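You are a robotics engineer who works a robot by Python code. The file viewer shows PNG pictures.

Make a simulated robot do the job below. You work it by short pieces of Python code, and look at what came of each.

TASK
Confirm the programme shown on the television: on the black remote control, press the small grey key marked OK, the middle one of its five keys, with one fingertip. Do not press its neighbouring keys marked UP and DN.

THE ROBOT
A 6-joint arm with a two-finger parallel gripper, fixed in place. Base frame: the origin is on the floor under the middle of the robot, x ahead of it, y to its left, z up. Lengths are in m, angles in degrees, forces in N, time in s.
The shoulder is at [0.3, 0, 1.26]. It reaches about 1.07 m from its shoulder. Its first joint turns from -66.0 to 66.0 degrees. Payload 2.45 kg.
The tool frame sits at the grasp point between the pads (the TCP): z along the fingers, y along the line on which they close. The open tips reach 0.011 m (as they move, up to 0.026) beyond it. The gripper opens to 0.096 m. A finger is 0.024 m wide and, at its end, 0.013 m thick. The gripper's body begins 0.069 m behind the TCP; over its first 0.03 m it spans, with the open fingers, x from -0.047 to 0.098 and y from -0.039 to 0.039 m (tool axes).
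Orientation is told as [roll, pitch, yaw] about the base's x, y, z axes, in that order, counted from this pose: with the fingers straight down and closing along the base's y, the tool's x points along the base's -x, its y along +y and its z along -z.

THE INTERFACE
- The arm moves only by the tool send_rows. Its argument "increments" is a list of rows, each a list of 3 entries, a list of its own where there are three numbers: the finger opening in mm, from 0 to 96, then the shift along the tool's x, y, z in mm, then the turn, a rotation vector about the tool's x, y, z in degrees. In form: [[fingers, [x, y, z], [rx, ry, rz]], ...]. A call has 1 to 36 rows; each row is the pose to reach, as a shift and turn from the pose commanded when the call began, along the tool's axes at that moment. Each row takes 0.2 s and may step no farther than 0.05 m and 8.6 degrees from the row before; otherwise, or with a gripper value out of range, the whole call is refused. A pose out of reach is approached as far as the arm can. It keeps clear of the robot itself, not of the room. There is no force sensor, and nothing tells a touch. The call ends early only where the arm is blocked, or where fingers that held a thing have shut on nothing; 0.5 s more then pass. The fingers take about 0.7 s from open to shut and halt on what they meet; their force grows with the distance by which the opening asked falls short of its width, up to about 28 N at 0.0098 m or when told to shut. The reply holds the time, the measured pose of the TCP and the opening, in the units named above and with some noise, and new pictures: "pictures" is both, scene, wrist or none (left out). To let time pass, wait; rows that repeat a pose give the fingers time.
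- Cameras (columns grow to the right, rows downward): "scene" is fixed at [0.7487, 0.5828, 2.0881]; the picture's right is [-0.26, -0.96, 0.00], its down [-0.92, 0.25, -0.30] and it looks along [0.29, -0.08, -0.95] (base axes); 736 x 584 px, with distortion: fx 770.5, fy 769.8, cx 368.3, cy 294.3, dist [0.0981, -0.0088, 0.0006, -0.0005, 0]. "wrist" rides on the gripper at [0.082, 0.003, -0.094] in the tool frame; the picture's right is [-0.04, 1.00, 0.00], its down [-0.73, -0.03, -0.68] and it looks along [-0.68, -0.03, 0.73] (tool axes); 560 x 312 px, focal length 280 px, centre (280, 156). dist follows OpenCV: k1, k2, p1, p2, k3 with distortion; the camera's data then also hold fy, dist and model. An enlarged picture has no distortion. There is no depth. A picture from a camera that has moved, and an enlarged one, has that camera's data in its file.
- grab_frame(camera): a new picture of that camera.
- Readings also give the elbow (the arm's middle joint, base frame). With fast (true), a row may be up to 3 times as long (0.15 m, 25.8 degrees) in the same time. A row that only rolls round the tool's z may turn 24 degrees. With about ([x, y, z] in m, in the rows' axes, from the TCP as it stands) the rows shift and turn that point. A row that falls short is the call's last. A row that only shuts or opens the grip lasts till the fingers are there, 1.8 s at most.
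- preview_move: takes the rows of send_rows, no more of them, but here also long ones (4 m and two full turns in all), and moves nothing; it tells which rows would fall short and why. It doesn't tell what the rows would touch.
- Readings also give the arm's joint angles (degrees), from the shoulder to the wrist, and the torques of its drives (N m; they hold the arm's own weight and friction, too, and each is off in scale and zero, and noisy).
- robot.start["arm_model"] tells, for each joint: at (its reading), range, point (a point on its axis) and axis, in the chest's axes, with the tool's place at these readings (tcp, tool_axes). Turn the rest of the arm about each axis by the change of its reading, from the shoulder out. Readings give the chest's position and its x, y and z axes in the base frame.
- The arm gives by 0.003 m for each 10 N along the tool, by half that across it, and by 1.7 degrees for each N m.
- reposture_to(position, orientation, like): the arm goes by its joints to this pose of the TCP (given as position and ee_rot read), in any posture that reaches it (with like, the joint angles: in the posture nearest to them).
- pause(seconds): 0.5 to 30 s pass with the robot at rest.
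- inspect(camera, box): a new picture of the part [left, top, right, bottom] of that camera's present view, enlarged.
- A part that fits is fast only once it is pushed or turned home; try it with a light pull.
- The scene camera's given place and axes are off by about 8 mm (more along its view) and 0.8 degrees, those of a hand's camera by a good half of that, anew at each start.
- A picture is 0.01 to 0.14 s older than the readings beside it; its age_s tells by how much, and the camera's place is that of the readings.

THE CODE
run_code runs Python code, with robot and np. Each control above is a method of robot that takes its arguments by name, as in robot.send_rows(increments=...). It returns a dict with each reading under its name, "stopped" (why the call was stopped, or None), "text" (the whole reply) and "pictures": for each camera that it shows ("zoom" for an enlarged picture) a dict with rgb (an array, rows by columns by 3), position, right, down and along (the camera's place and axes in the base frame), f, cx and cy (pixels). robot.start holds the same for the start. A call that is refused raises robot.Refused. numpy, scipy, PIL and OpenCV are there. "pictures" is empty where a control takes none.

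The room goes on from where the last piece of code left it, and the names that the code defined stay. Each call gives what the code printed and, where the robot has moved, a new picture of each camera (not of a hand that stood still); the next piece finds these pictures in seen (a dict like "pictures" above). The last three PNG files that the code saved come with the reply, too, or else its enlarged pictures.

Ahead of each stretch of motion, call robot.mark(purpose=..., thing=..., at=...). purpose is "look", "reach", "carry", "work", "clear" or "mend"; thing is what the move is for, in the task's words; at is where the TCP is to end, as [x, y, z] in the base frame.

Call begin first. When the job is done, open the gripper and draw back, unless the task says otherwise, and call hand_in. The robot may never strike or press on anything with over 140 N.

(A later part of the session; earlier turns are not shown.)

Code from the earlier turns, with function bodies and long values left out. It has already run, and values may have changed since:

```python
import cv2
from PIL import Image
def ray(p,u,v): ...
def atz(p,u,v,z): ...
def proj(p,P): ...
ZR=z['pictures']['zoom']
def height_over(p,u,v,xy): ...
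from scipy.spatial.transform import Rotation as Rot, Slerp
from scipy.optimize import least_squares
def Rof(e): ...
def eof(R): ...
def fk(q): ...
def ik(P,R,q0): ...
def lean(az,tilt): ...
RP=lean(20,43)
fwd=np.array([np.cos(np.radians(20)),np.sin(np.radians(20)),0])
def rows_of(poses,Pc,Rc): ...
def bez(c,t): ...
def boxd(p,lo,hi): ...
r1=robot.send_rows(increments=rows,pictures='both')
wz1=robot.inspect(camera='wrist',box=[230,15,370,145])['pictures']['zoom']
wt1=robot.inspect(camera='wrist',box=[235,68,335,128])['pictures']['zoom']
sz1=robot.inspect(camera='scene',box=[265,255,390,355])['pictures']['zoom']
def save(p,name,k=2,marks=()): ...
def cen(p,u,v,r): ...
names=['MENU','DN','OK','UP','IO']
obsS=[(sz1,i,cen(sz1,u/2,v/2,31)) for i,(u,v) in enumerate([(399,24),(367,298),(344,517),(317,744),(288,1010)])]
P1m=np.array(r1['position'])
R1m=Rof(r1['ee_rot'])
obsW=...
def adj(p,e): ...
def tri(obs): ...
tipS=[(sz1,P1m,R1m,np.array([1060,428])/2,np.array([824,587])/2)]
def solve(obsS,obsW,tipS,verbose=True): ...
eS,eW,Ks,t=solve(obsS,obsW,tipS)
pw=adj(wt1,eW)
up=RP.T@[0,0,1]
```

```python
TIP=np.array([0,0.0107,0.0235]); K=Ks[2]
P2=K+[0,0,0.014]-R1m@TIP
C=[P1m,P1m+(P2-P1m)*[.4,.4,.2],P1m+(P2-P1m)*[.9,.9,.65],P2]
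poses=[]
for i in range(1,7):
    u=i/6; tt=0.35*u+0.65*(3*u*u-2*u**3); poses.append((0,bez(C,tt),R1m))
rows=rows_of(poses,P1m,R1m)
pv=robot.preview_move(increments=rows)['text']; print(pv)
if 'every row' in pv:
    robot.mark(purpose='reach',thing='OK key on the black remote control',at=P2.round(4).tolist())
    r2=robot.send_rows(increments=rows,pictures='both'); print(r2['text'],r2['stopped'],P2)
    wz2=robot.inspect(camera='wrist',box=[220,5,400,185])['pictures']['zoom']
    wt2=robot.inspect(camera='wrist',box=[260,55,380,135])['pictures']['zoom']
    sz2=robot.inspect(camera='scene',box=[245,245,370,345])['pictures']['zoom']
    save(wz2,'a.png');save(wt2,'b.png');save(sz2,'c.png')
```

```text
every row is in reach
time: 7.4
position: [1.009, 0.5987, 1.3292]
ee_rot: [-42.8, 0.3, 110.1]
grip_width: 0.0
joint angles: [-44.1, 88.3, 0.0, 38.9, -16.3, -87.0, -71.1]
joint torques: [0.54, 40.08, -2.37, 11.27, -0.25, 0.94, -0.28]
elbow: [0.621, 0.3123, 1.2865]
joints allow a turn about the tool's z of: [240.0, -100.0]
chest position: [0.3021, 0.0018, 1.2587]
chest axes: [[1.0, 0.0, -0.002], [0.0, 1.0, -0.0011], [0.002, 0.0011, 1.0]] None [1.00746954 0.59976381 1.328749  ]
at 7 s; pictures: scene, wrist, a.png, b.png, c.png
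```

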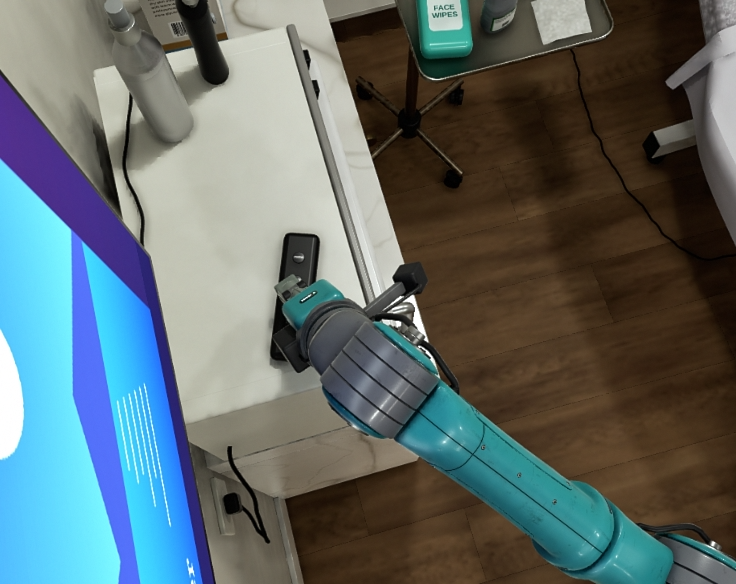

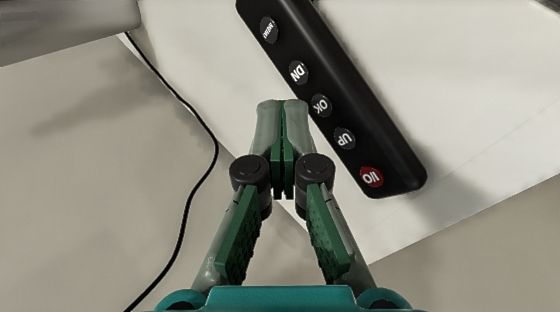

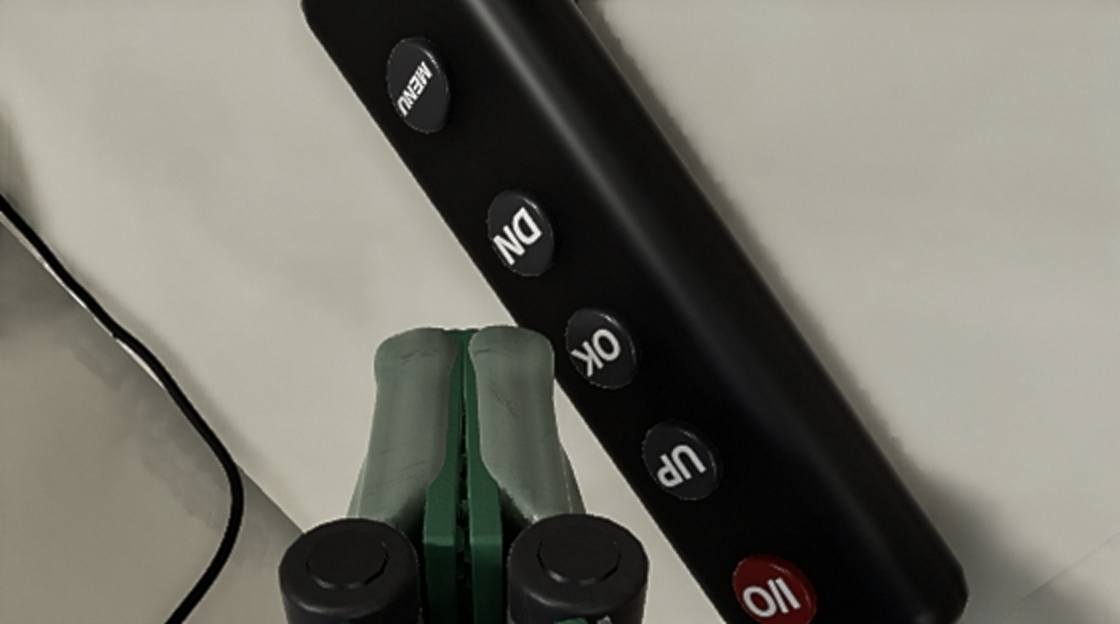

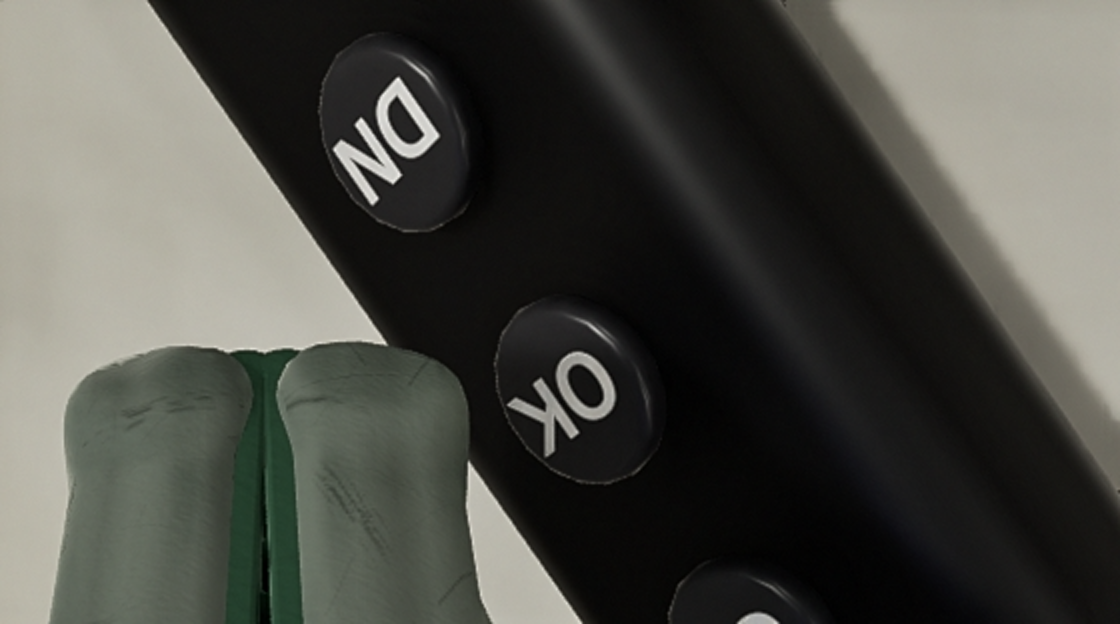

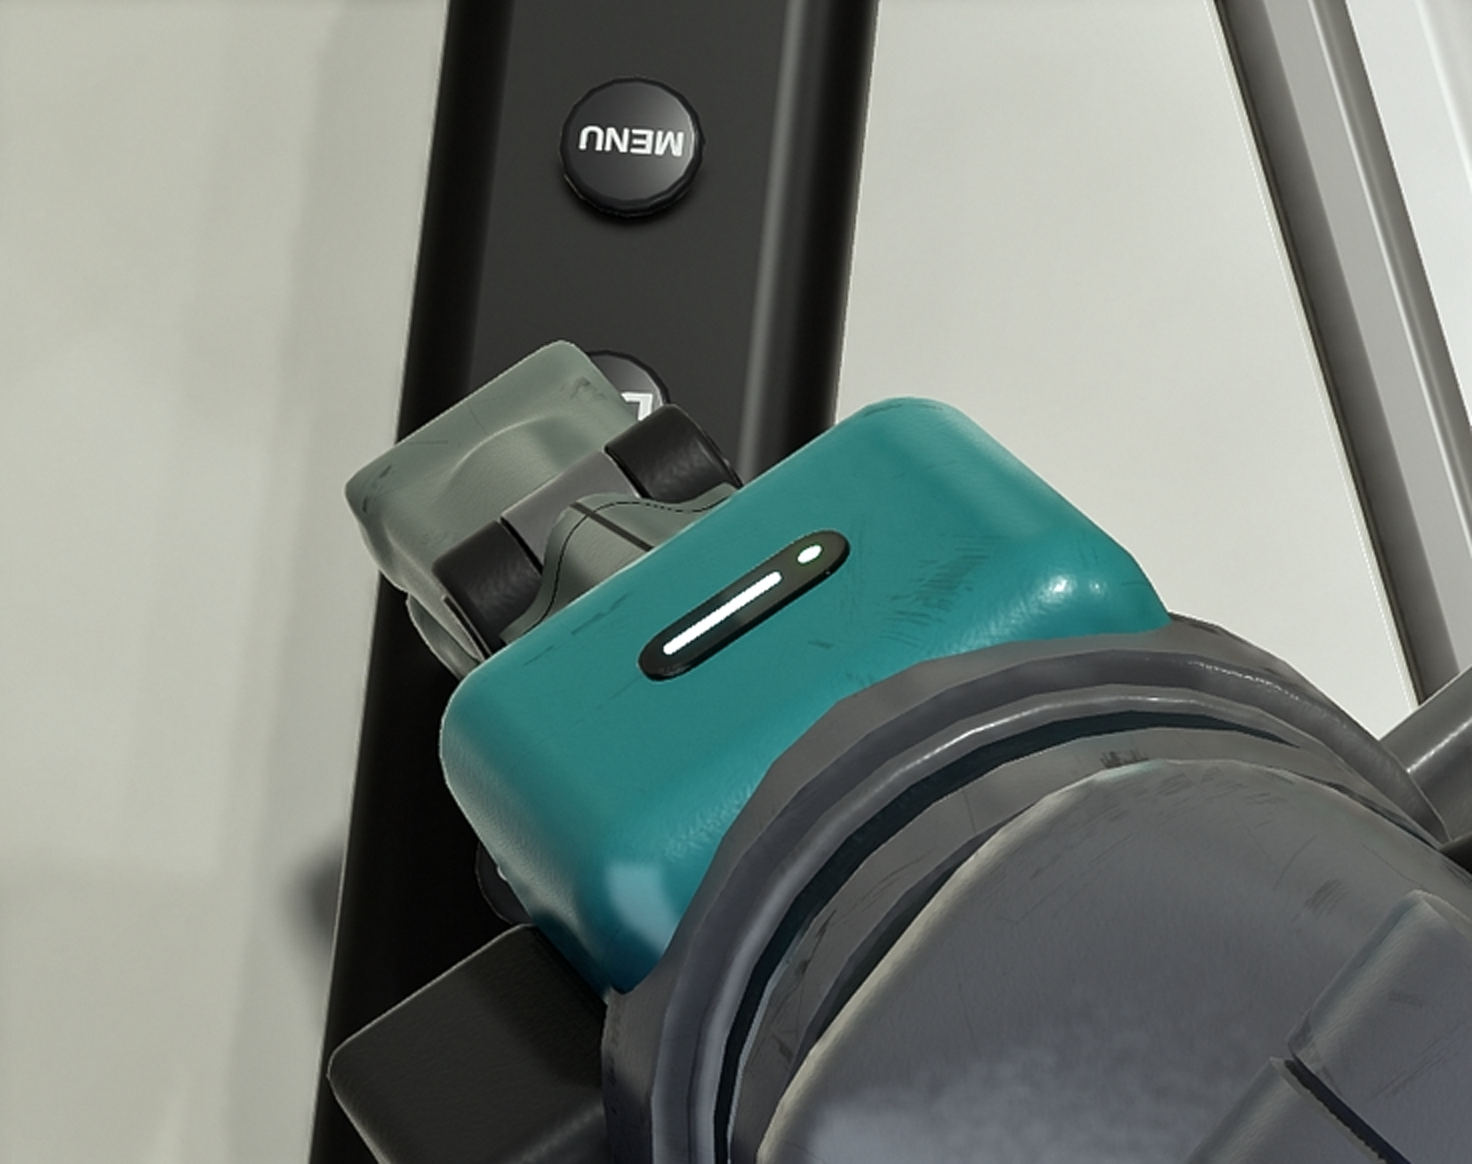

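```python
P2m=np.array(r2['position']); R2m=Rof(r2['ee_rot'])
obsW2=obsW+[(wz2,i,cen(wz2,u/2,v/2,17)) for i,(u,v) in enumerate([(414,88),(516,235),(597,351),(679,466),(771,600)])]+[(wt2,2,cen(wt2,283,200,36)),(wt2,1,cen(wt2,193,70,38))]
for p,i,uv in obsW2[5:]: print(names[i],uv*2,proj(adj(p,eW),Ks[i])*2)
tipS2=tipS+[(sz2,P2m,R2m,np.array([563,340])/2,np.array([345,487])/2)]
eS,eW,Ks,t=solve(obsS,obsW2,tipS2)
Kc=atz(adj(sz1,eS),344/2,517/2,Ks[2][2]); print('OK centre',Kc,'dia',np.linalg.norm(atz(adj(sz1,eS),271/2,520/2,Kc[2])-atz(adj(sz1,eS),416/2,520/2,Kc[2])))
tip=P2m+R2m@TIP; print('tip',tip,'to key',(Kc-tip)*1000, 'fwd',(Kc-tip)@fwd*1000,'side',(Kc-tip)@R2m[:,0]*1000)
print('cam in tool',R2m.T@(wt2['position']-P2m))
for j in (1,3):
    d=Ks[j]-Kc; print(names[j],'fwd',d@fwd*1000,'side',d@R2m[:,0]*1000)
pw=adj(wt2,eW)
save(wt2,'b.png',marks=[proj(pw,tip+R2m[:,0]*k) for k in (-.012,0,.012)]+[proj(pw,np.r_[(tip+R2m[:,0]*k)[:2],Kc[2]]) for k in (-.012,0,.012)])
```

```text
MENU [414.10006683  86.12260677] [415.71766799  82.31235473]
DN [516.59868061 234.95164865] [519.23435539 233.01739848]
OK [597.70318663 349.21678531] [601.22237576 348.68392378]
UP [677.53243535 465.17762862] [681.88024086 465.36636229]
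IO [770.02779069 597.50517426] [774.85123219 597.71764342]
OK [567.58969878 397.2515749 ] [574.77275172 394.66187169]
DN [385.6566983  139.68705468] [390.28705601 134.39434368]
cost 5.759805491720978 eS [-0.0039  0.0004 -0.0033] [ 0.27 -0.28  0.48] eW [ 0.0002  0.0003 -0.0039] [-0.06 -0.12 -0.11] t [ 0.0119 -0.0089  0.0256  0.0126] az -55.319651354612866
MENU [1.0615 0.5845 1.2907]
DN [1.0357 0.5944 1.2907]
OK [1.0152 0.6018 1.2907]
UP [0.9946 0.6097 1.2907]
IO [0.9705 0.6185 1.2907]
sd [0.0009 0.0006 0.0011]
OK centre [1.01534477 0.60208907 1.29065093] dia 0.013591872086644247
tip [1.01666576 0.6013686  1.30468766] to key [ -1.32099153   0.72047549 -14.03673668] fwd -0.9949088655045466 side -1.2040462905969964
cam in tool [ 0.08079304  0.00258817 -0.09381709]
DN fwd 16.485718738819436 side 14.234519931833756
UP fwd -16.917762249026055 side -14.233858715189154
at 7 s; pictures: b.png
```

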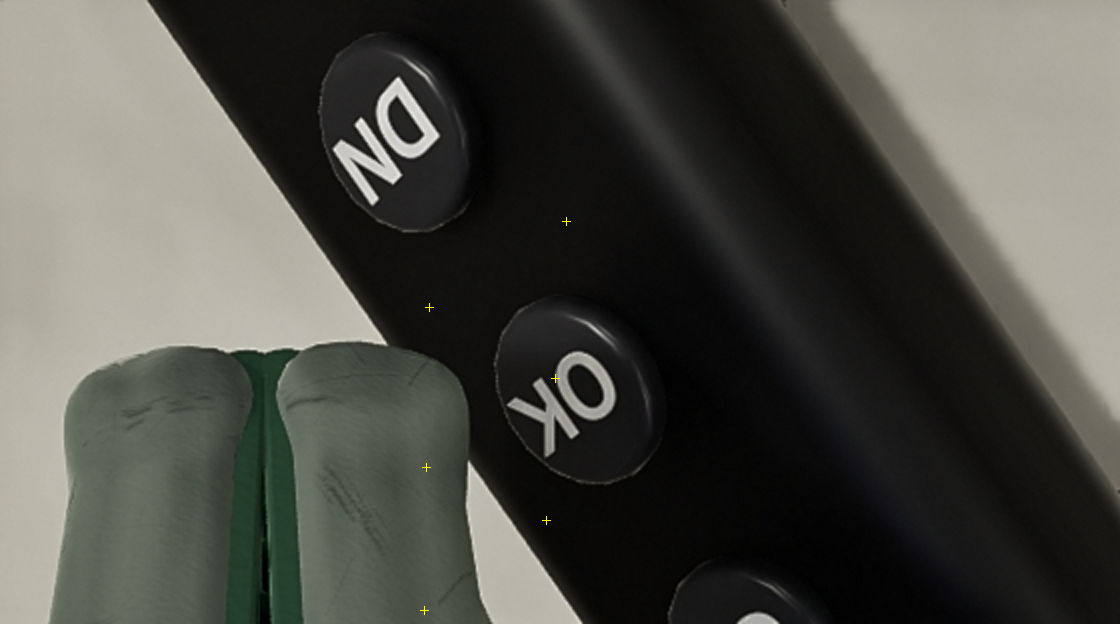

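```python
print(wt2['position']-wt1['position'],P2-P1m,P2m-P1m)
CT=np.array([0.082,0.0027,-0.0938])
P1m=wt1['position']-R1m@CT; P2m=wt2['position']-R2m@CT
tipS2=[(sz1,P1m,R1m,np.array([1060,428])/2,np.array([824,587])/2),(sz2,P2m,R2m,np.array([563,340])/2,np.array([345,487])/2)]
eS,eW,Ks,t=solve(obsS,obsW2,tipS2)
Kc=atz(adj(sz1,eS),344/2,517/2,Ks[2][2]); print('OK centre',Kc)
pw=adj(wt1,eW)
for u,v in [(660,320),(700,326),(745,339),(772,352),(790,372),(801,400)]:
    o,d=ray(pw,u/2,v/2); o=R1m.T@(o-P1m); d=R1m.T@d; X=o+d*(0.0108-o[0])/d[0]; print((X*1000).round(1),round(X@up*1000,1))
tip=P2m+R2m@TIP; print('tip',tip,'to key',(Kc-tip)*1000, 'fwd',(Kc-tip)@fwd*1000,'side',(Kc-tip)@R2m[:,0]*1000)
kz=robot.inspect(camera='wrist',box=[280,80,370,130])['pictures']['zoom']
g=dict(kz); g['rgb']=(255*(kz['rgb']/255.)**0.45).astype(np.uint8); save(g,'a.png')
TV0=robot.inspect(camera='scene',box=[0,60,230,584])['pictures']['zoom']; save(TV0,'b.png',k=1)
```

```text
[ 0.0556  0.0565 -0.0588] [ 0.05556954  0.05496381 -0.059651  ] [ 0.0571  0.0539 -0.0592]
cost 3.8927978515850783 eS [-0.0015 -0.0024 -0.0067] [ 0.17 -0.45  0.2 ] eW [-0.0002 -0.0013 -0.0034] [-0.1  -0.02 -0.27] t [ 0.012  -0.0098  0.0255  0.0125] az -47.85051018232169
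MENU [1.0636 0.5849 1.289 ]
DN [1.0375 0.5947 1.289 ]
OK [1.0169 0.6021 1.289 ]
UP [0.9961 0.6099 1.289 ]
IO [0.9719 0.6187 1.289 ]
sd [0.0009 0.0007 0.0011]
OK centre [1.01702552 0.60235977 1.28903553]
[10.8  6.3 26.2] -23.4
[10.8  8.1 25.5] -24.2
[10.8 10.2 24.2] -24.7
[10.8 11.4 23. ] -24.6
[10.8 12.1 21.3] -23.8
[10.8 12.5 18.9] -22.3
tip [1.01631698 0.60252667 1.30476986] to key [  0.70854721  -0.16690504 -15.73432797] fwd 0.6087316989561882 side 0.3178488234462037
at 7 s; pictures: a.png, b.png
```

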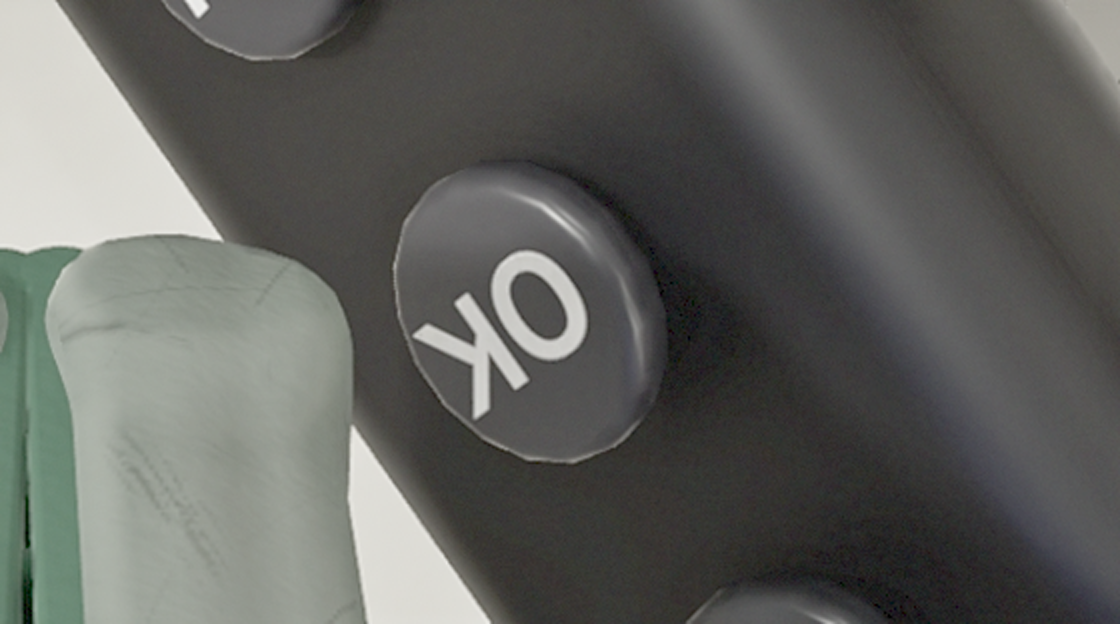

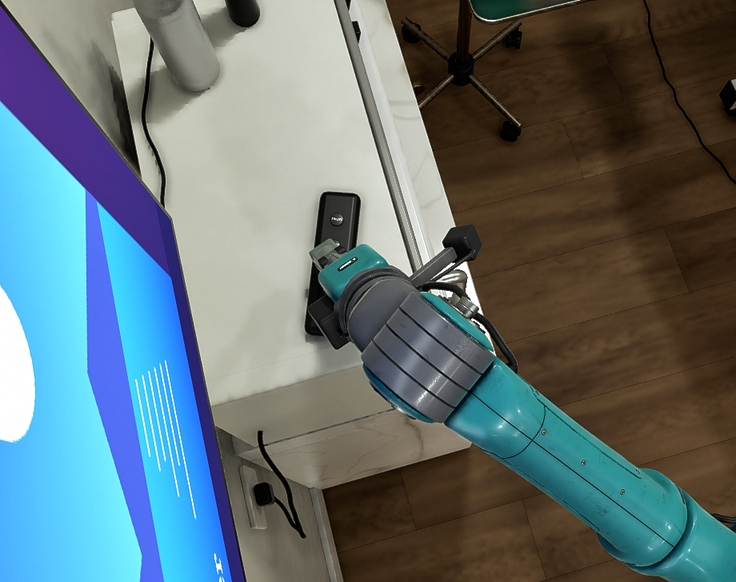

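```python
poses=[(0,P2m+np.array([0,0,-d/1000]),R2m) for d in (5,10,14,16.5,18.5)]
robot.mark(purpose='work',thing='OK key on the black remote control',at=poses[-1][1].round(4).tolist())
r3=robot.send_rows(increments=rows_of(poses,P2m,R2m),pictures='both'); print(r3['text'],r3['stopped'])
wz3=robot.inspect(camera='wrist',box=[200,15,380,195])['pictures']['zoom']
kz3=robot.inspect(camera='wrist',box=[260,85,360,145])['pictures']['zoom']
print('moved',(wz3['position']-wt2['position'])*1000)
g=dict(kz3); g['rgb']=(255*(kz3['rgb']/255.)**0.45).astype(np.uint8); save(g,'a.png')
save(wz3,'b.png',marks=[proj(adj(wz3,eW),k) for k in Ks])
```

```text
time: 8.8
position: [1.0082, 0.5996, 1.3112]
ee_rot: [-42.8, 0.3, 110.1]
grip_width: 0.0
joint angles: [-44.1, 85.9, 0.0, 41.5, -16.3, -87.1, -71.2]
joint torques: [-0.16, 39.27, -1.01, 9.69, -0.15, 1.25, -0.1]
elbow: [0.6212, 0.313, 1.2693]
joints allow a turn about the tool's z of: [240.0, -100.0]
chest position: [0.302, 0.0017, 1.2588]
chest axes: [[1.0, 0.0, -0.0019], [0.0, 1.0, -0.0011], [0.0019, 0.0011, 1.0]] None
moved [  1.   -0.5 -18.2]
at 9 s; pictures: scene, wrist, a.png, b.png
```

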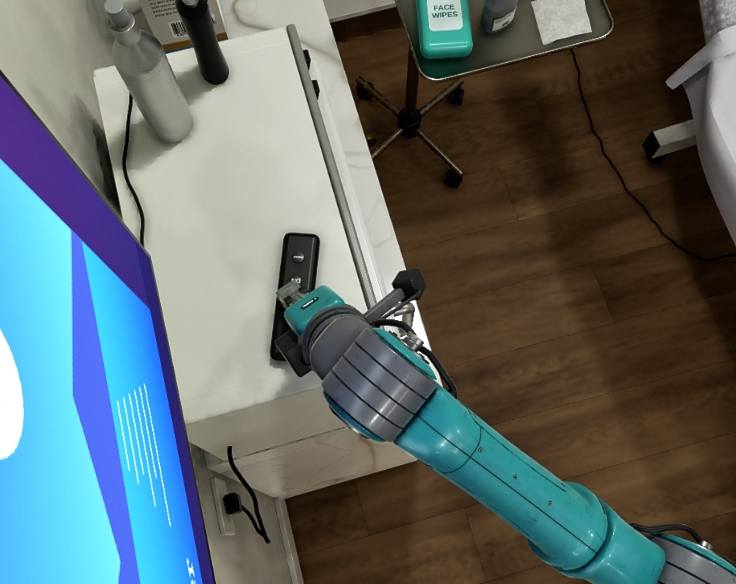

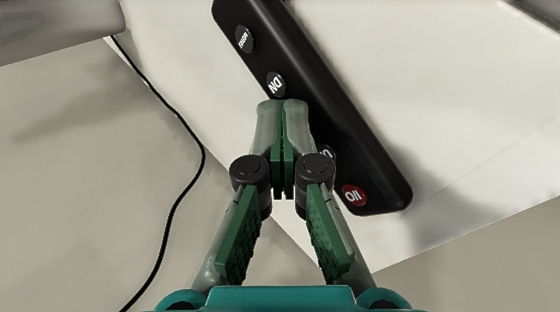

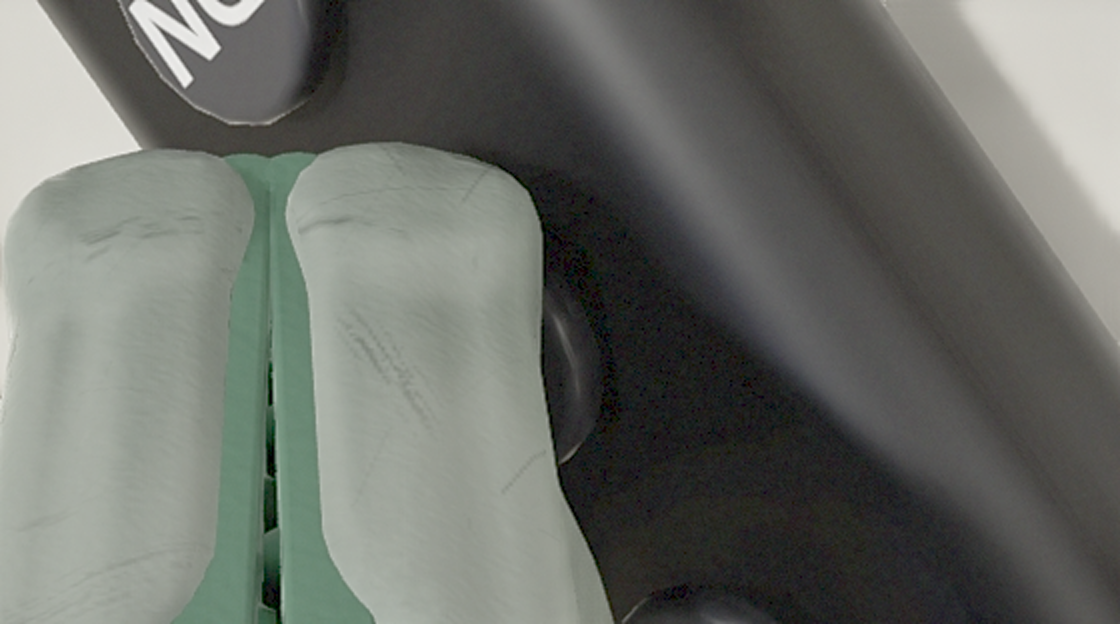

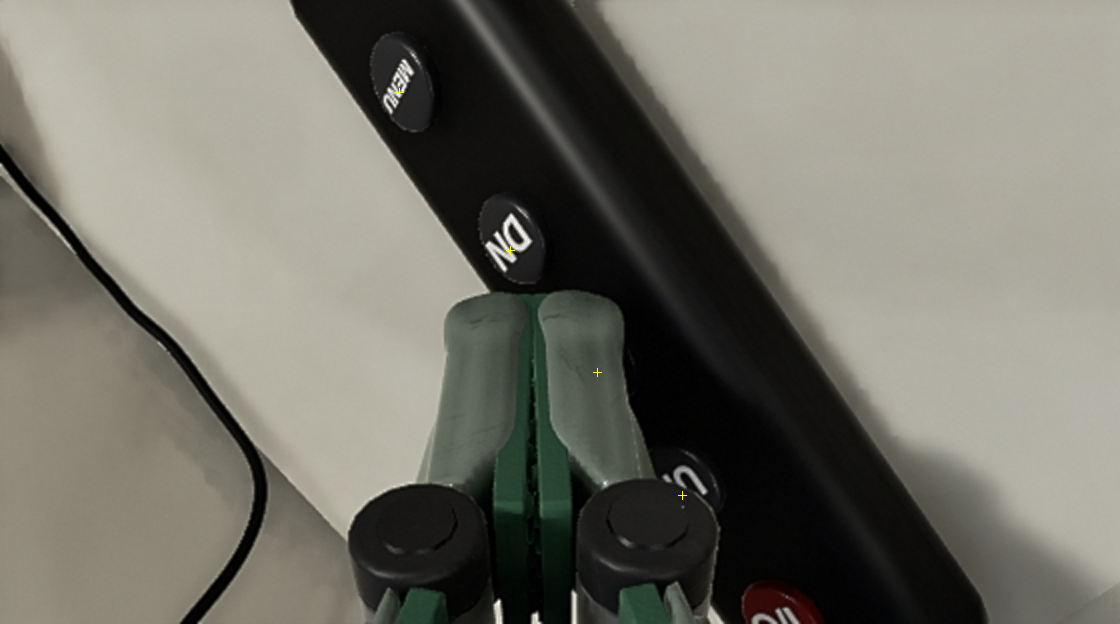

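```python
for i in range(3):
    gf=robot.grab_frame(camera='wrist'); print(gf['text'],gf['pictures']['wrist']['position'])
wz3b=robot.inspect(camera='wrist',box=[200,15,400,215])['pictures']['zoom']
o3=[(wz3b,i,cen(wz3b,*proj(adj(wz3b,eW),Ks[i]),16)) for i in (0,1,4)]
def fitpos(obs):
    def f(d):
        return np.concatenate([(proj(adj(p,eW),Ks[i]-d)-uv)/p['f']*1000 for p,i,uv in obs])
    r=least_squares(f,np.zeros(3),x_scale=1e-3); return r.x,r.fun
d3,f3=fitpos(o3); d2,f2=fitpos([o for o in obsW2[5:10] if o[1] in (0,1,4)]); print(d3*1000,f3,d2*1000,f2)
print('seen move',(wz3b['position']+d3-wt2['position']-d2)*1000)
def ortho(p,d,c,z,half=0.012,n=560):
    pw=adj(p,eW); g=np.linspace(-half,half,n); A,B=np.meshgrid(g,g)
    X=c+A[...,None]*fwd+B[...,None]*RP[:,0]; X[...,2]=z; Q=X-d-pw['position']
    u=pw['cx']+pw['f']*(Q@pw['right'])/(Q@pw['along']); v=pw['cy']+pw['f']*(Q@pw['down'])/(Q@pw['along'])
    im=cv2.remap(p['rgb'],u.astype('f4'),v.astype('f4'),cv2.INTER_CUBIC); im=(255*np.clip(im/110.,0,1)**0.55).astype(np.uint8)
    for k in range(-10,11,2):
        y=int((k/1000+half)/2/half*(n-1)); im[y,::8]=(255,255,0)
    return im
Image.fromarray(np.vstack([np.hstack([ortho(kz,d2,Kc,Kc[2]),ortho(kz3,d3,Kc,Kc[2])]),np.hstack([ortho(wz2,d2,Ks[1],Kc[2]),ortho(wz3,d3,Ks[1],Kc[2])])])).save('a.png')
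```

```text
taken [0.976  0.5001 1.3785]
taken [0.976  0.5001 1.3785]
taken [0.976  0.5001 1.3785]
[-1.0938135   0.39906399  0.60852706] [ 0.017637   -0.62519115 -0.13177691  0.9674431   0.11624796 -0.34279748] [ 0.04027761 -0.12350046 -0.08617034] [-0.16685123 -0.14161037  0.09392657  0.30169228  0.07582323 -0.1617168 ]
seen move [ -0.13409111   0.02256445 -17.50530259]
at 9 s; pictures: a.png
```

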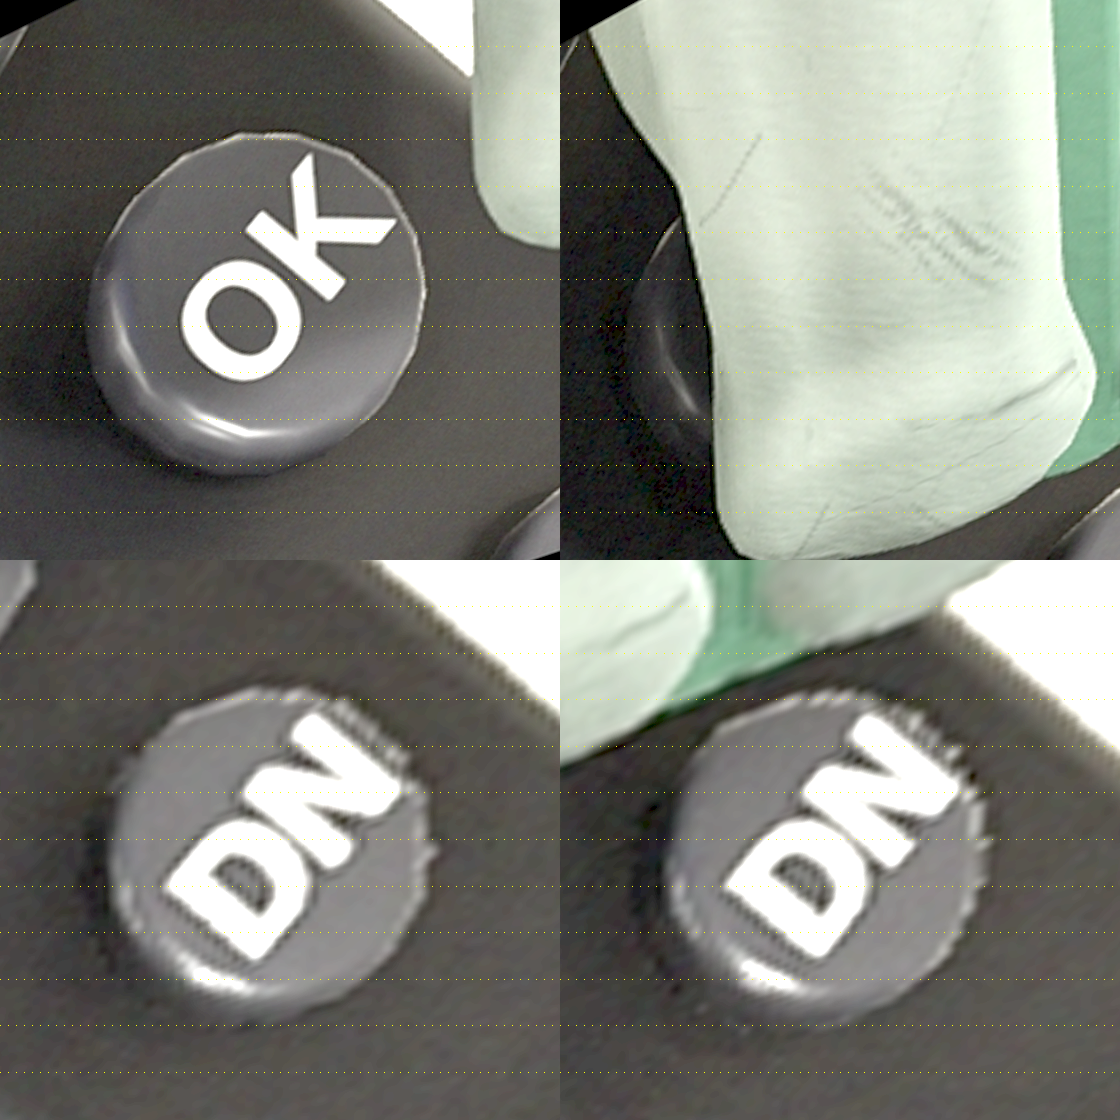

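```python
P3=P2m+[0,0,-0.0185]
poses=[(0,P3+np.array([0,0,-d/1000]),R2m) for d in (1.3,2.5)]
robot.mark(purpose='work',thing='OK key on the black remote control',at=poses[-1][1].round(4).tolist())
r4=robot.send_rows(increments=rows_of(poses,P3,R2m),pictures='both'); print(r4['text'],r4['stopped'])
wz4=robot.inspect(camera='wrist',box=[200,15,400,215])['pictures']['zoom']
kz4=robot.inspect(camera='wrist',box=[260,85,360,145])['pictures']['zoom']
o4=[(wz4,i,cen(wz4,*cen(wz4,*proj(adj(wz4,eW),Ks[i]),20),16)) for i in (0,1,4)]
d4,f4=fitpos(o4); print(f4,'seen move',(wz4['position']+d4-wt2['position']-d2)*1000)
Image.fromarray(np.hstack([ortho(kz,d2,Kc,Kc[2]),ortho(kz3,d3,Kc,Kc[2]),ortho(kz4,d4,Kc,Kc[2])])).save('a.png')
g=dict(kz4); g['rgb']=(255*(kz4['rgb']/255.)**0.45).astype(np.uint8); save(g,'b.png')
```

```text
time: 9.3
position: [1.0082, 0.6003, 1.3094]
ee_rot: [-43.0, 0.1, 110.1]
grip_width: 0.0
joint angles: [-44.1, 85.5, 0.0, 42.2, -16.3, -87.2, -71.2]
joint torques: [1.11, 36.75, -1.45, 7.7, -0.29, 0.12, -0.13]
elbow: [0.6213, 0.3114, 1.2662]
joints allow a turn about the tool's z of: [240.0, -100.0]
chest position: [0.3021, 0.0018, 1.2588]
chest axes: [[1.0, 0.0, -0.0019], [0.0, 1.0, -0.0011], [0.0019, 0.0011, 1.0]] None
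[ 20.41260503 -15.53537374 -19.39033865  15.40409224  -1.24550913
   0.28845303] seen move [ -1.12080691  -2.04966705 -21.76994728]
at 9 s; pictures: scene, wrist, a.png, b.png
```

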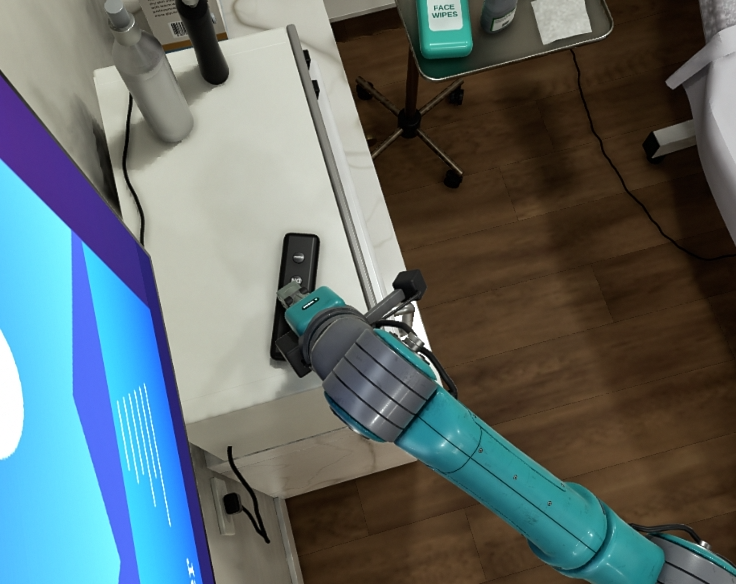

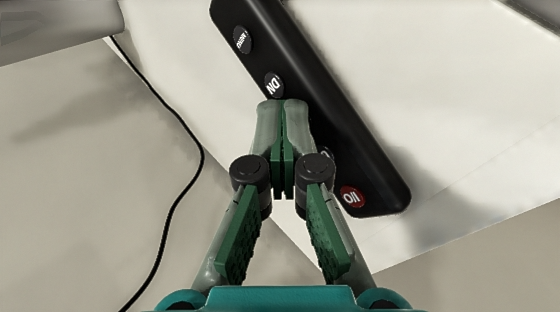

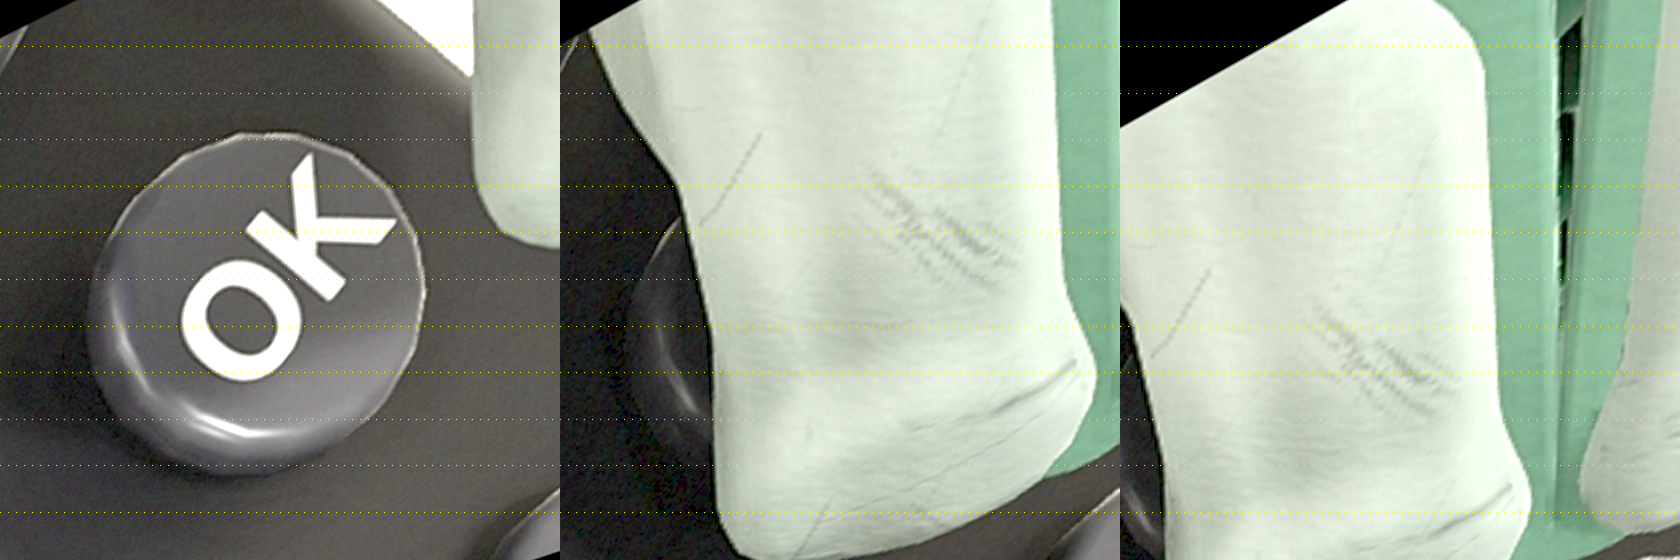

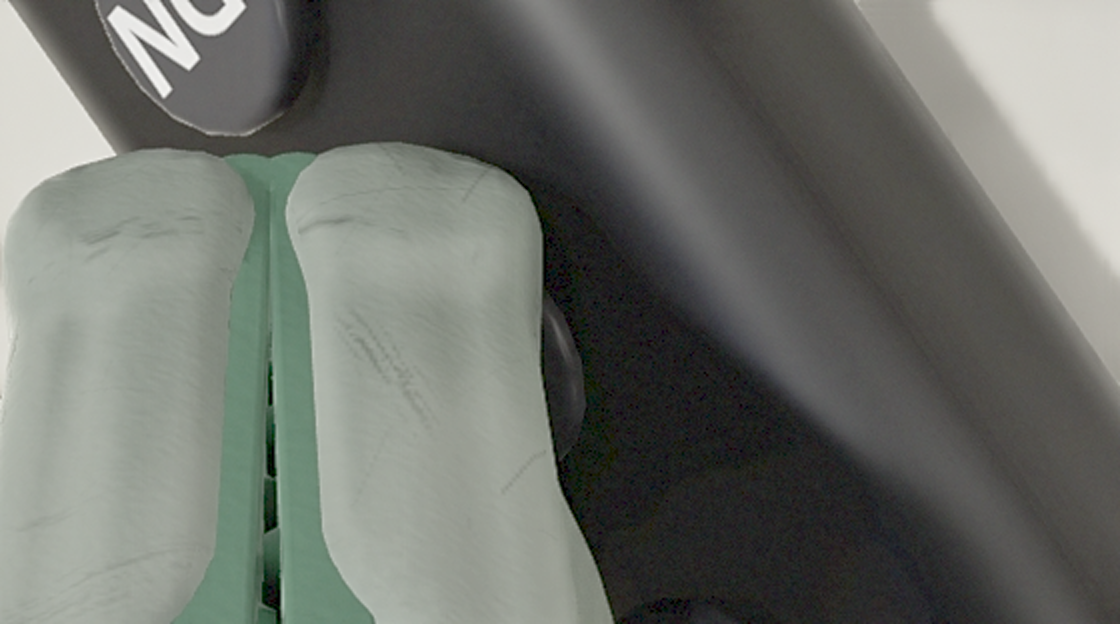

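```python
def track(pa,pb,uv,h=11,sr=14):
    a=cv2.resize(pa['rgb'],None,fx=4,fy=4,interpolation=cv2.INTER_CUBIC); b=cv2.resize(pb['rgb'],None,fx=4,fy=4,interpolation=cv2.INTER_CUBIC)
    u,v=(np.array(uv)*4).astype(int); H=h*4; R_=sr*4
    m=cv2.matchTemplate(b[v-H-R_:v+H+R_,u-H-R_:u+H+R_],a[v-H:v+H,u-H:u+H],cv2.TM_CCOEFF_NORMED); _,c,_,l=cv2.minMaxLoc(m)
    return np.array(uv)+(np.array(l)-R_)/4
o4=[(wz4,i,track(wz3b,wz4,uv)) for p,i,uv in o3]; print([b[2]-a[2] for a,b in zip(o3,o4)])
d4,f4=fitpos(o4); print(f4,'seen move',(wz4['position']+d4-wt2['position']-d2)*1000)
R4m=Rof(r4['ee_rot'])
A2=np.c_[wt2['right'],wt2['down'],wt2['along']]; tc=A2.T@(tip-wt2['position'])
for p,d in ((wt2,d2),(wz3b,d3),(wz4,d4)): print('tip - key top',(p['position']+d+np.c_[p['right'],p['down'],p['along']]@tc-Kc)*1000)
def avg(n=8):
    ps=[robot.inspect(camera='wrist',box=[270,95,360,145])['pictures']['zoom'] for _ in range(n)]
    p=dict(ps[0]); p['rgb']=np.mean([q['rgb'] for q in ps],0).astype('f4'); return p
ka=avg()
Image.fromarray(np.hstack([ortho(kz,d2,Kc,Kc[2]),ortho(kz3,d3,Kc,Kc[2]),ortho(ka,d4,Kc,Kc[2])])).save('a.png')
g=dict(ka); g['rgb']=(255*np.clip(ka['rgb']/70.,0,1)**0.6).astype(np.uint8); save(g,'b.png')
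```

```text
[array([-3.25,  1.  ]), array([-3. ,  1.5]), array([-2.75,  3.  ])]
[ 0.19386158 -0.73259771 -0.27759195  1.04668671  0.08344778 -0.31297596] seen move [ -0.2884144    0.13866932 -19.19440787]
tip - key top [-0.66189288  0.05863149 15.63508917]
tip - key top [-0.91893506  0.1194379  -1.86619539]
tip - key top [-0.87328182  0.26223194 -3.44809436]
at 9 s; pictures: a.png, b.png
```

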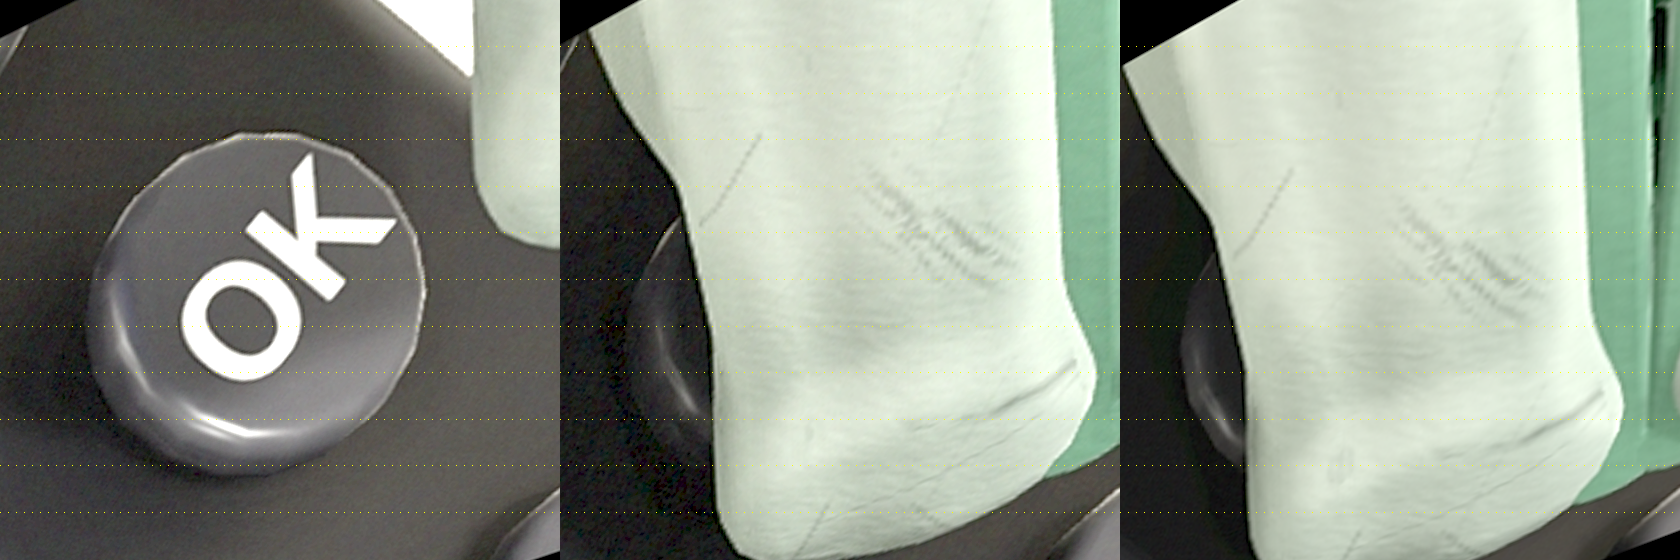

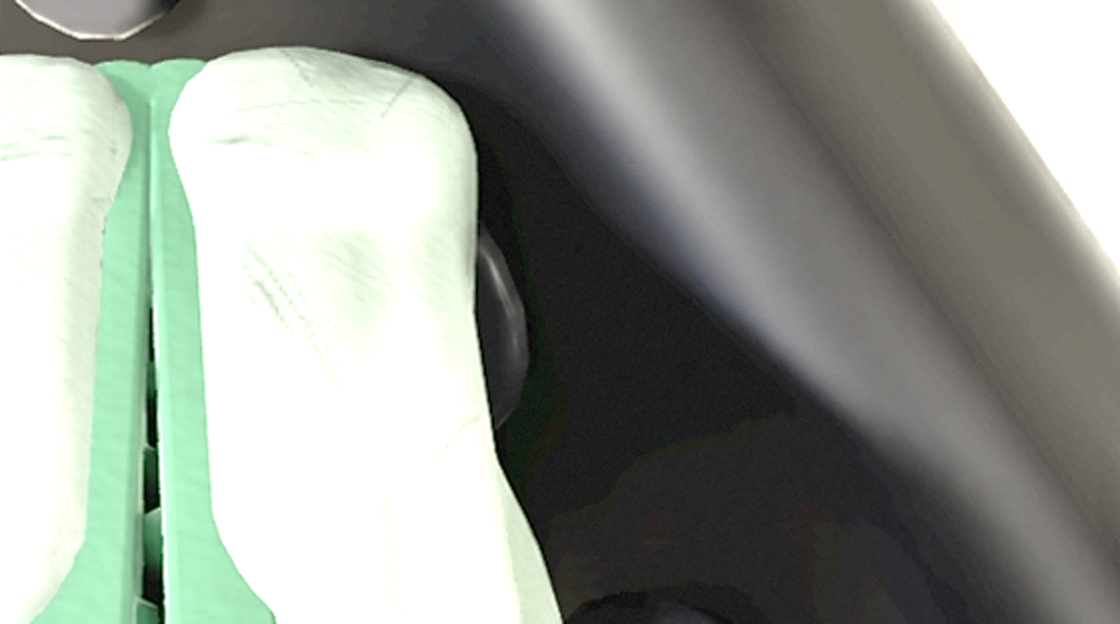

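```python
P4=P3+[0,0,-0.0025]
poses=[(0,P4+np.array([0,0,-0.0015]),R2m)]
robot.mark(purpose='work',thing='OK key on the black remote control',at=poses[-1][1].round(4).tolist())
r5=robot.send_rows(increments=rows_of(poses,P4,R2m),pictures='both'); print(r5['text'],r5['stopped'])
wz5=robot.inspect(camera='wrist',box=[200,15,400,215])['pictures']['zoom']
o5=[(wz5,i,track(wz3b,wz5,uv)) for p,i,uv in o3]; print([b[2]-a[2] for a,b in zip(o4,o5)])
d5,f5=fitpos(o5); p=wz5; print(f5,'tip - key top',(p['position']+d5+np.c_[p['right'],p['down'],p['along']]@tc-Kc)*1000)
kb=avg()
Image.fromarray(np.hstack([ortho(kz,d2,Kc,Kc[2]),ortho(ka,d4,Kc,Kc[2]),ortho(kb,d5,Kc,Kc[2])])).save('a.png')
g=dict(kb); g['rgb']=(255*np.clip(kb['rgb']/70.,0,1)**0.6).astype(np.uint8); save(g,'b.png')
```

```text
time: 9.7
position: [1.0082, 0.6004, 1.3092]
ee_rot: [-43.1, 0.1, 110.1]
grip_width: 0.0
joint angles: [-44.1, 85.4, 0.0, 42.1, -16.3, -87.1, -71.2]
joint torques: [-1.59, 34.82, -0.55, 8.25, 0.12, 0.28, -0.14]
elbow: [0.6193, 0.3121, 1.2652]
joints allow a turn about the tool's z of: [240.0, -100.0]
chest position: [0.3019, 0.0016, 1.2588]
chest axes: [[1.0, 0.0, -0.0018], [0.0, 1.0, -0.0009], [0.0018, 0.0009, 1.0]] None
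[array([-0.75,  0.25]), array([-0.75,  0.25]), array([-0.5 ,  0.25])]
[ 0.40120288 -0.89467409 -0.11077443  0.95420324 -0.30003099 -0.05186666] tip - key top [-0.95172612  0.21041338 -3.66611202]
at 10 s; pictures: scene, wrist, a.png, b.png
```

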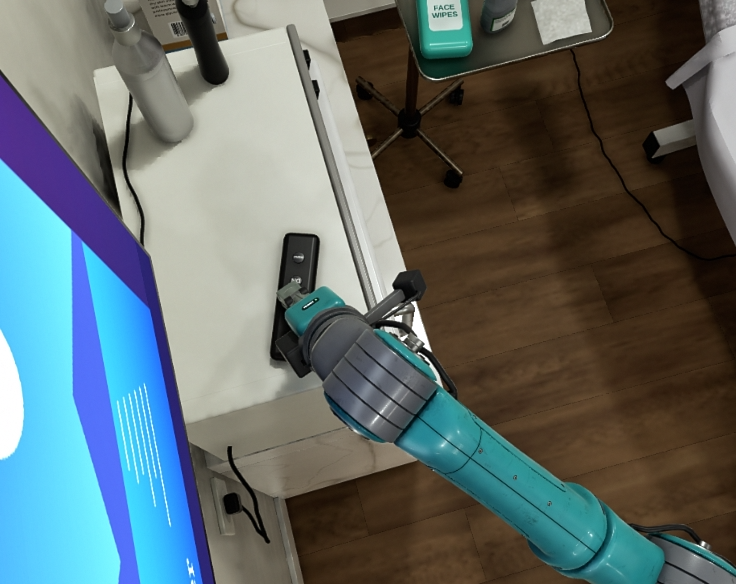

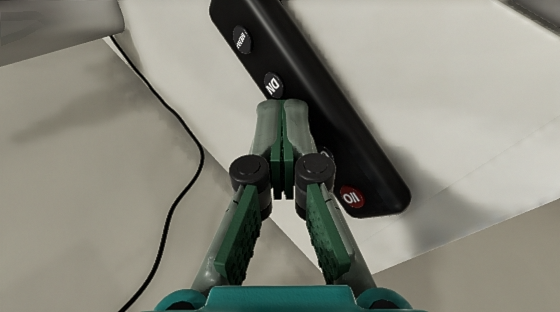

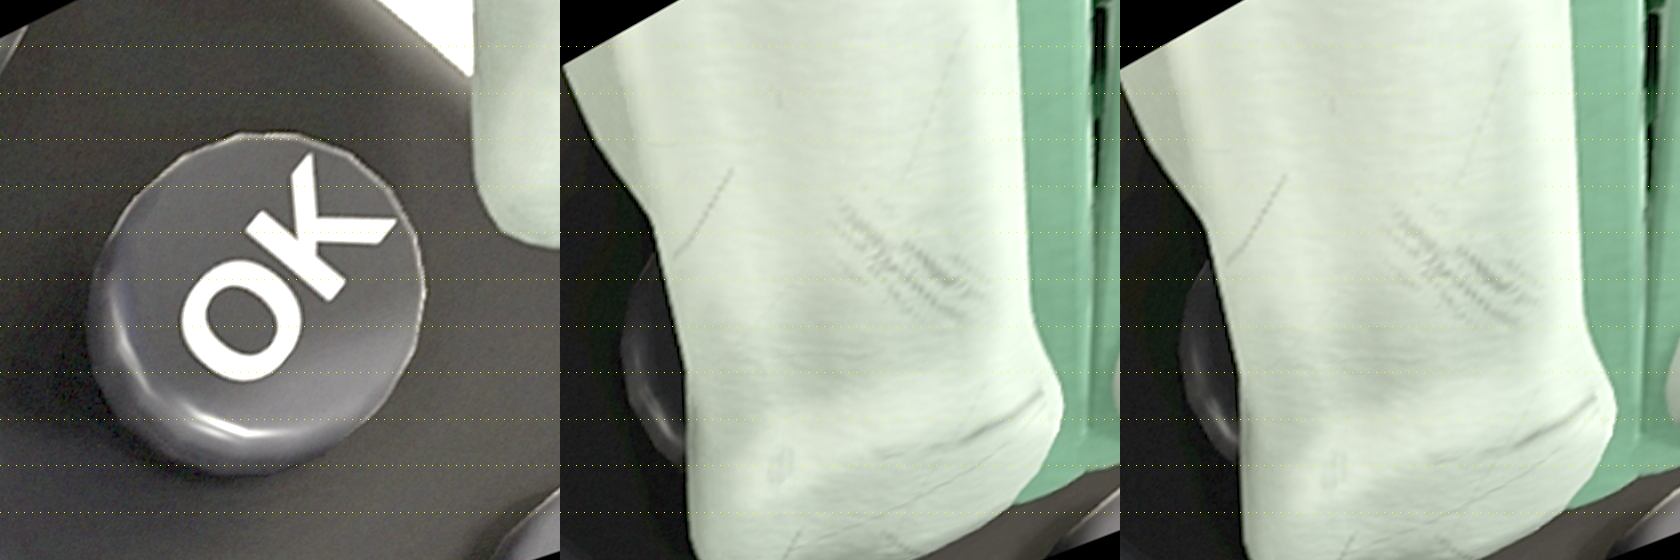

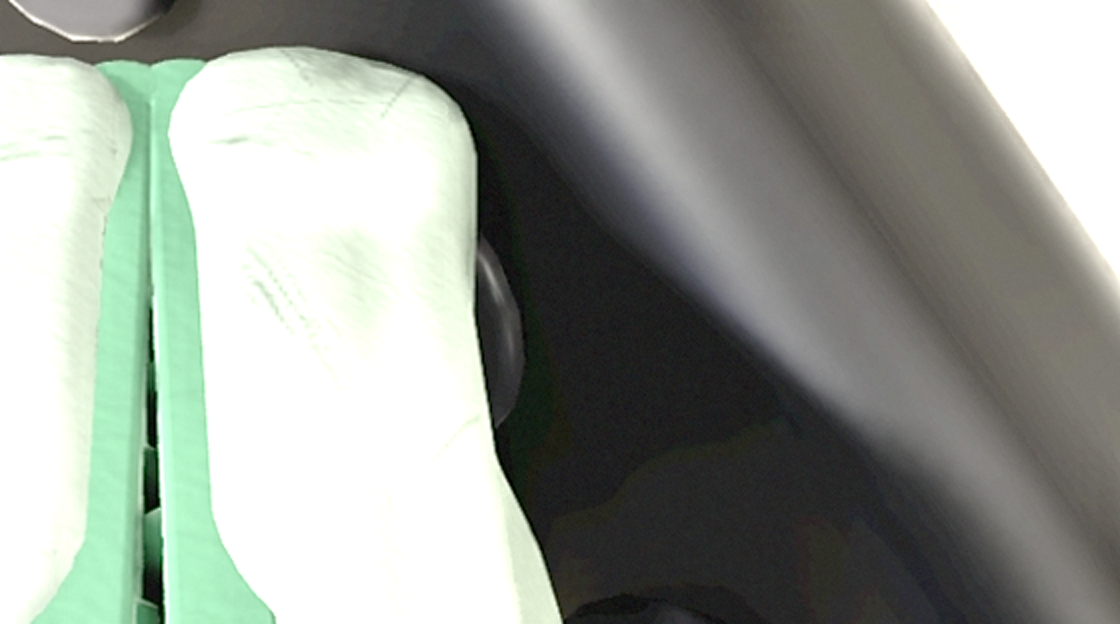

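```python
P5=P4+[0,0,-0.0015]; PE=np.array([0.955,0.515,1.43])
C=[P5,P5+[0,0,0.07],PE+[0.025,0.045,-0.015],PE]; poses=[]
for i in range(1,9):
    u=i/8; tt=0.35*u+0.65*(3*u*u-2*u**3); P=bez(C,tt); poses.append((96 if P[2]-P5[2]>0.07 else 0,P,R2m))
rows=rows_of(poses,P5,R2m); print([(g,P.round(3).tolist()) for g,P,_ in poses])
pv=robot.preview_move(increments=rows)['text']; print(pv)
if 'every row' in pv:
    robot.mark(purpose='clear',thing='black remote control',at=PE.tolist())
    r6=robot.send_rows(increments=rows,pictures='both'); print(r6['text'],r6['stopped'])
    ze=robot.inspect(camera='scene',box=[230,220,370,375])['pictures']['zoom']
    Image.fromarray(np.hstack([ZR['rgb'],ze['rgb']])).save('a.png')
```

```text
[(0, [1.008, 0.599, 1.321]), (0, [1.006, 0.596, 1.343]), (0, [1.0, 0.588, 1.367]), (96, [0.991, 0.574, 1.389]), (96, [0.98, 0.557, 1.407]), (96, [0.969, 0.54, 1.419]), (96, [0.96, 0.525, 1.426]), (96, [0.955, 0.515, 1.43])]
every row is in reach
time: 11.8
position: [0.9546, 0.5135, 1.4282]
ee_rot: [-43.1, 0.0, 109.8]
grip_width: 0.0959
joint angles: [-42.2, 86.9, 0.0, 61.8, -15.8, -107.1, -78.1]
joint torques: [0.71, 37.84, -1.04, 8.0, -0.16, 1.07, -0.18]
elbow: [0.6307, 0.2969, 1.277]
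joints allow a turn about the tool's z of: [250.0, -90.0]
chest position: [0.3021, 0.0017, 1.2587]
chest axes: [[1.0, 0.0, -0.002], [0.0, 1.0, -0.001], [0.002, 0.001, 1.0]] None
at 12 s; pictures: scene, wrist, a.png
```

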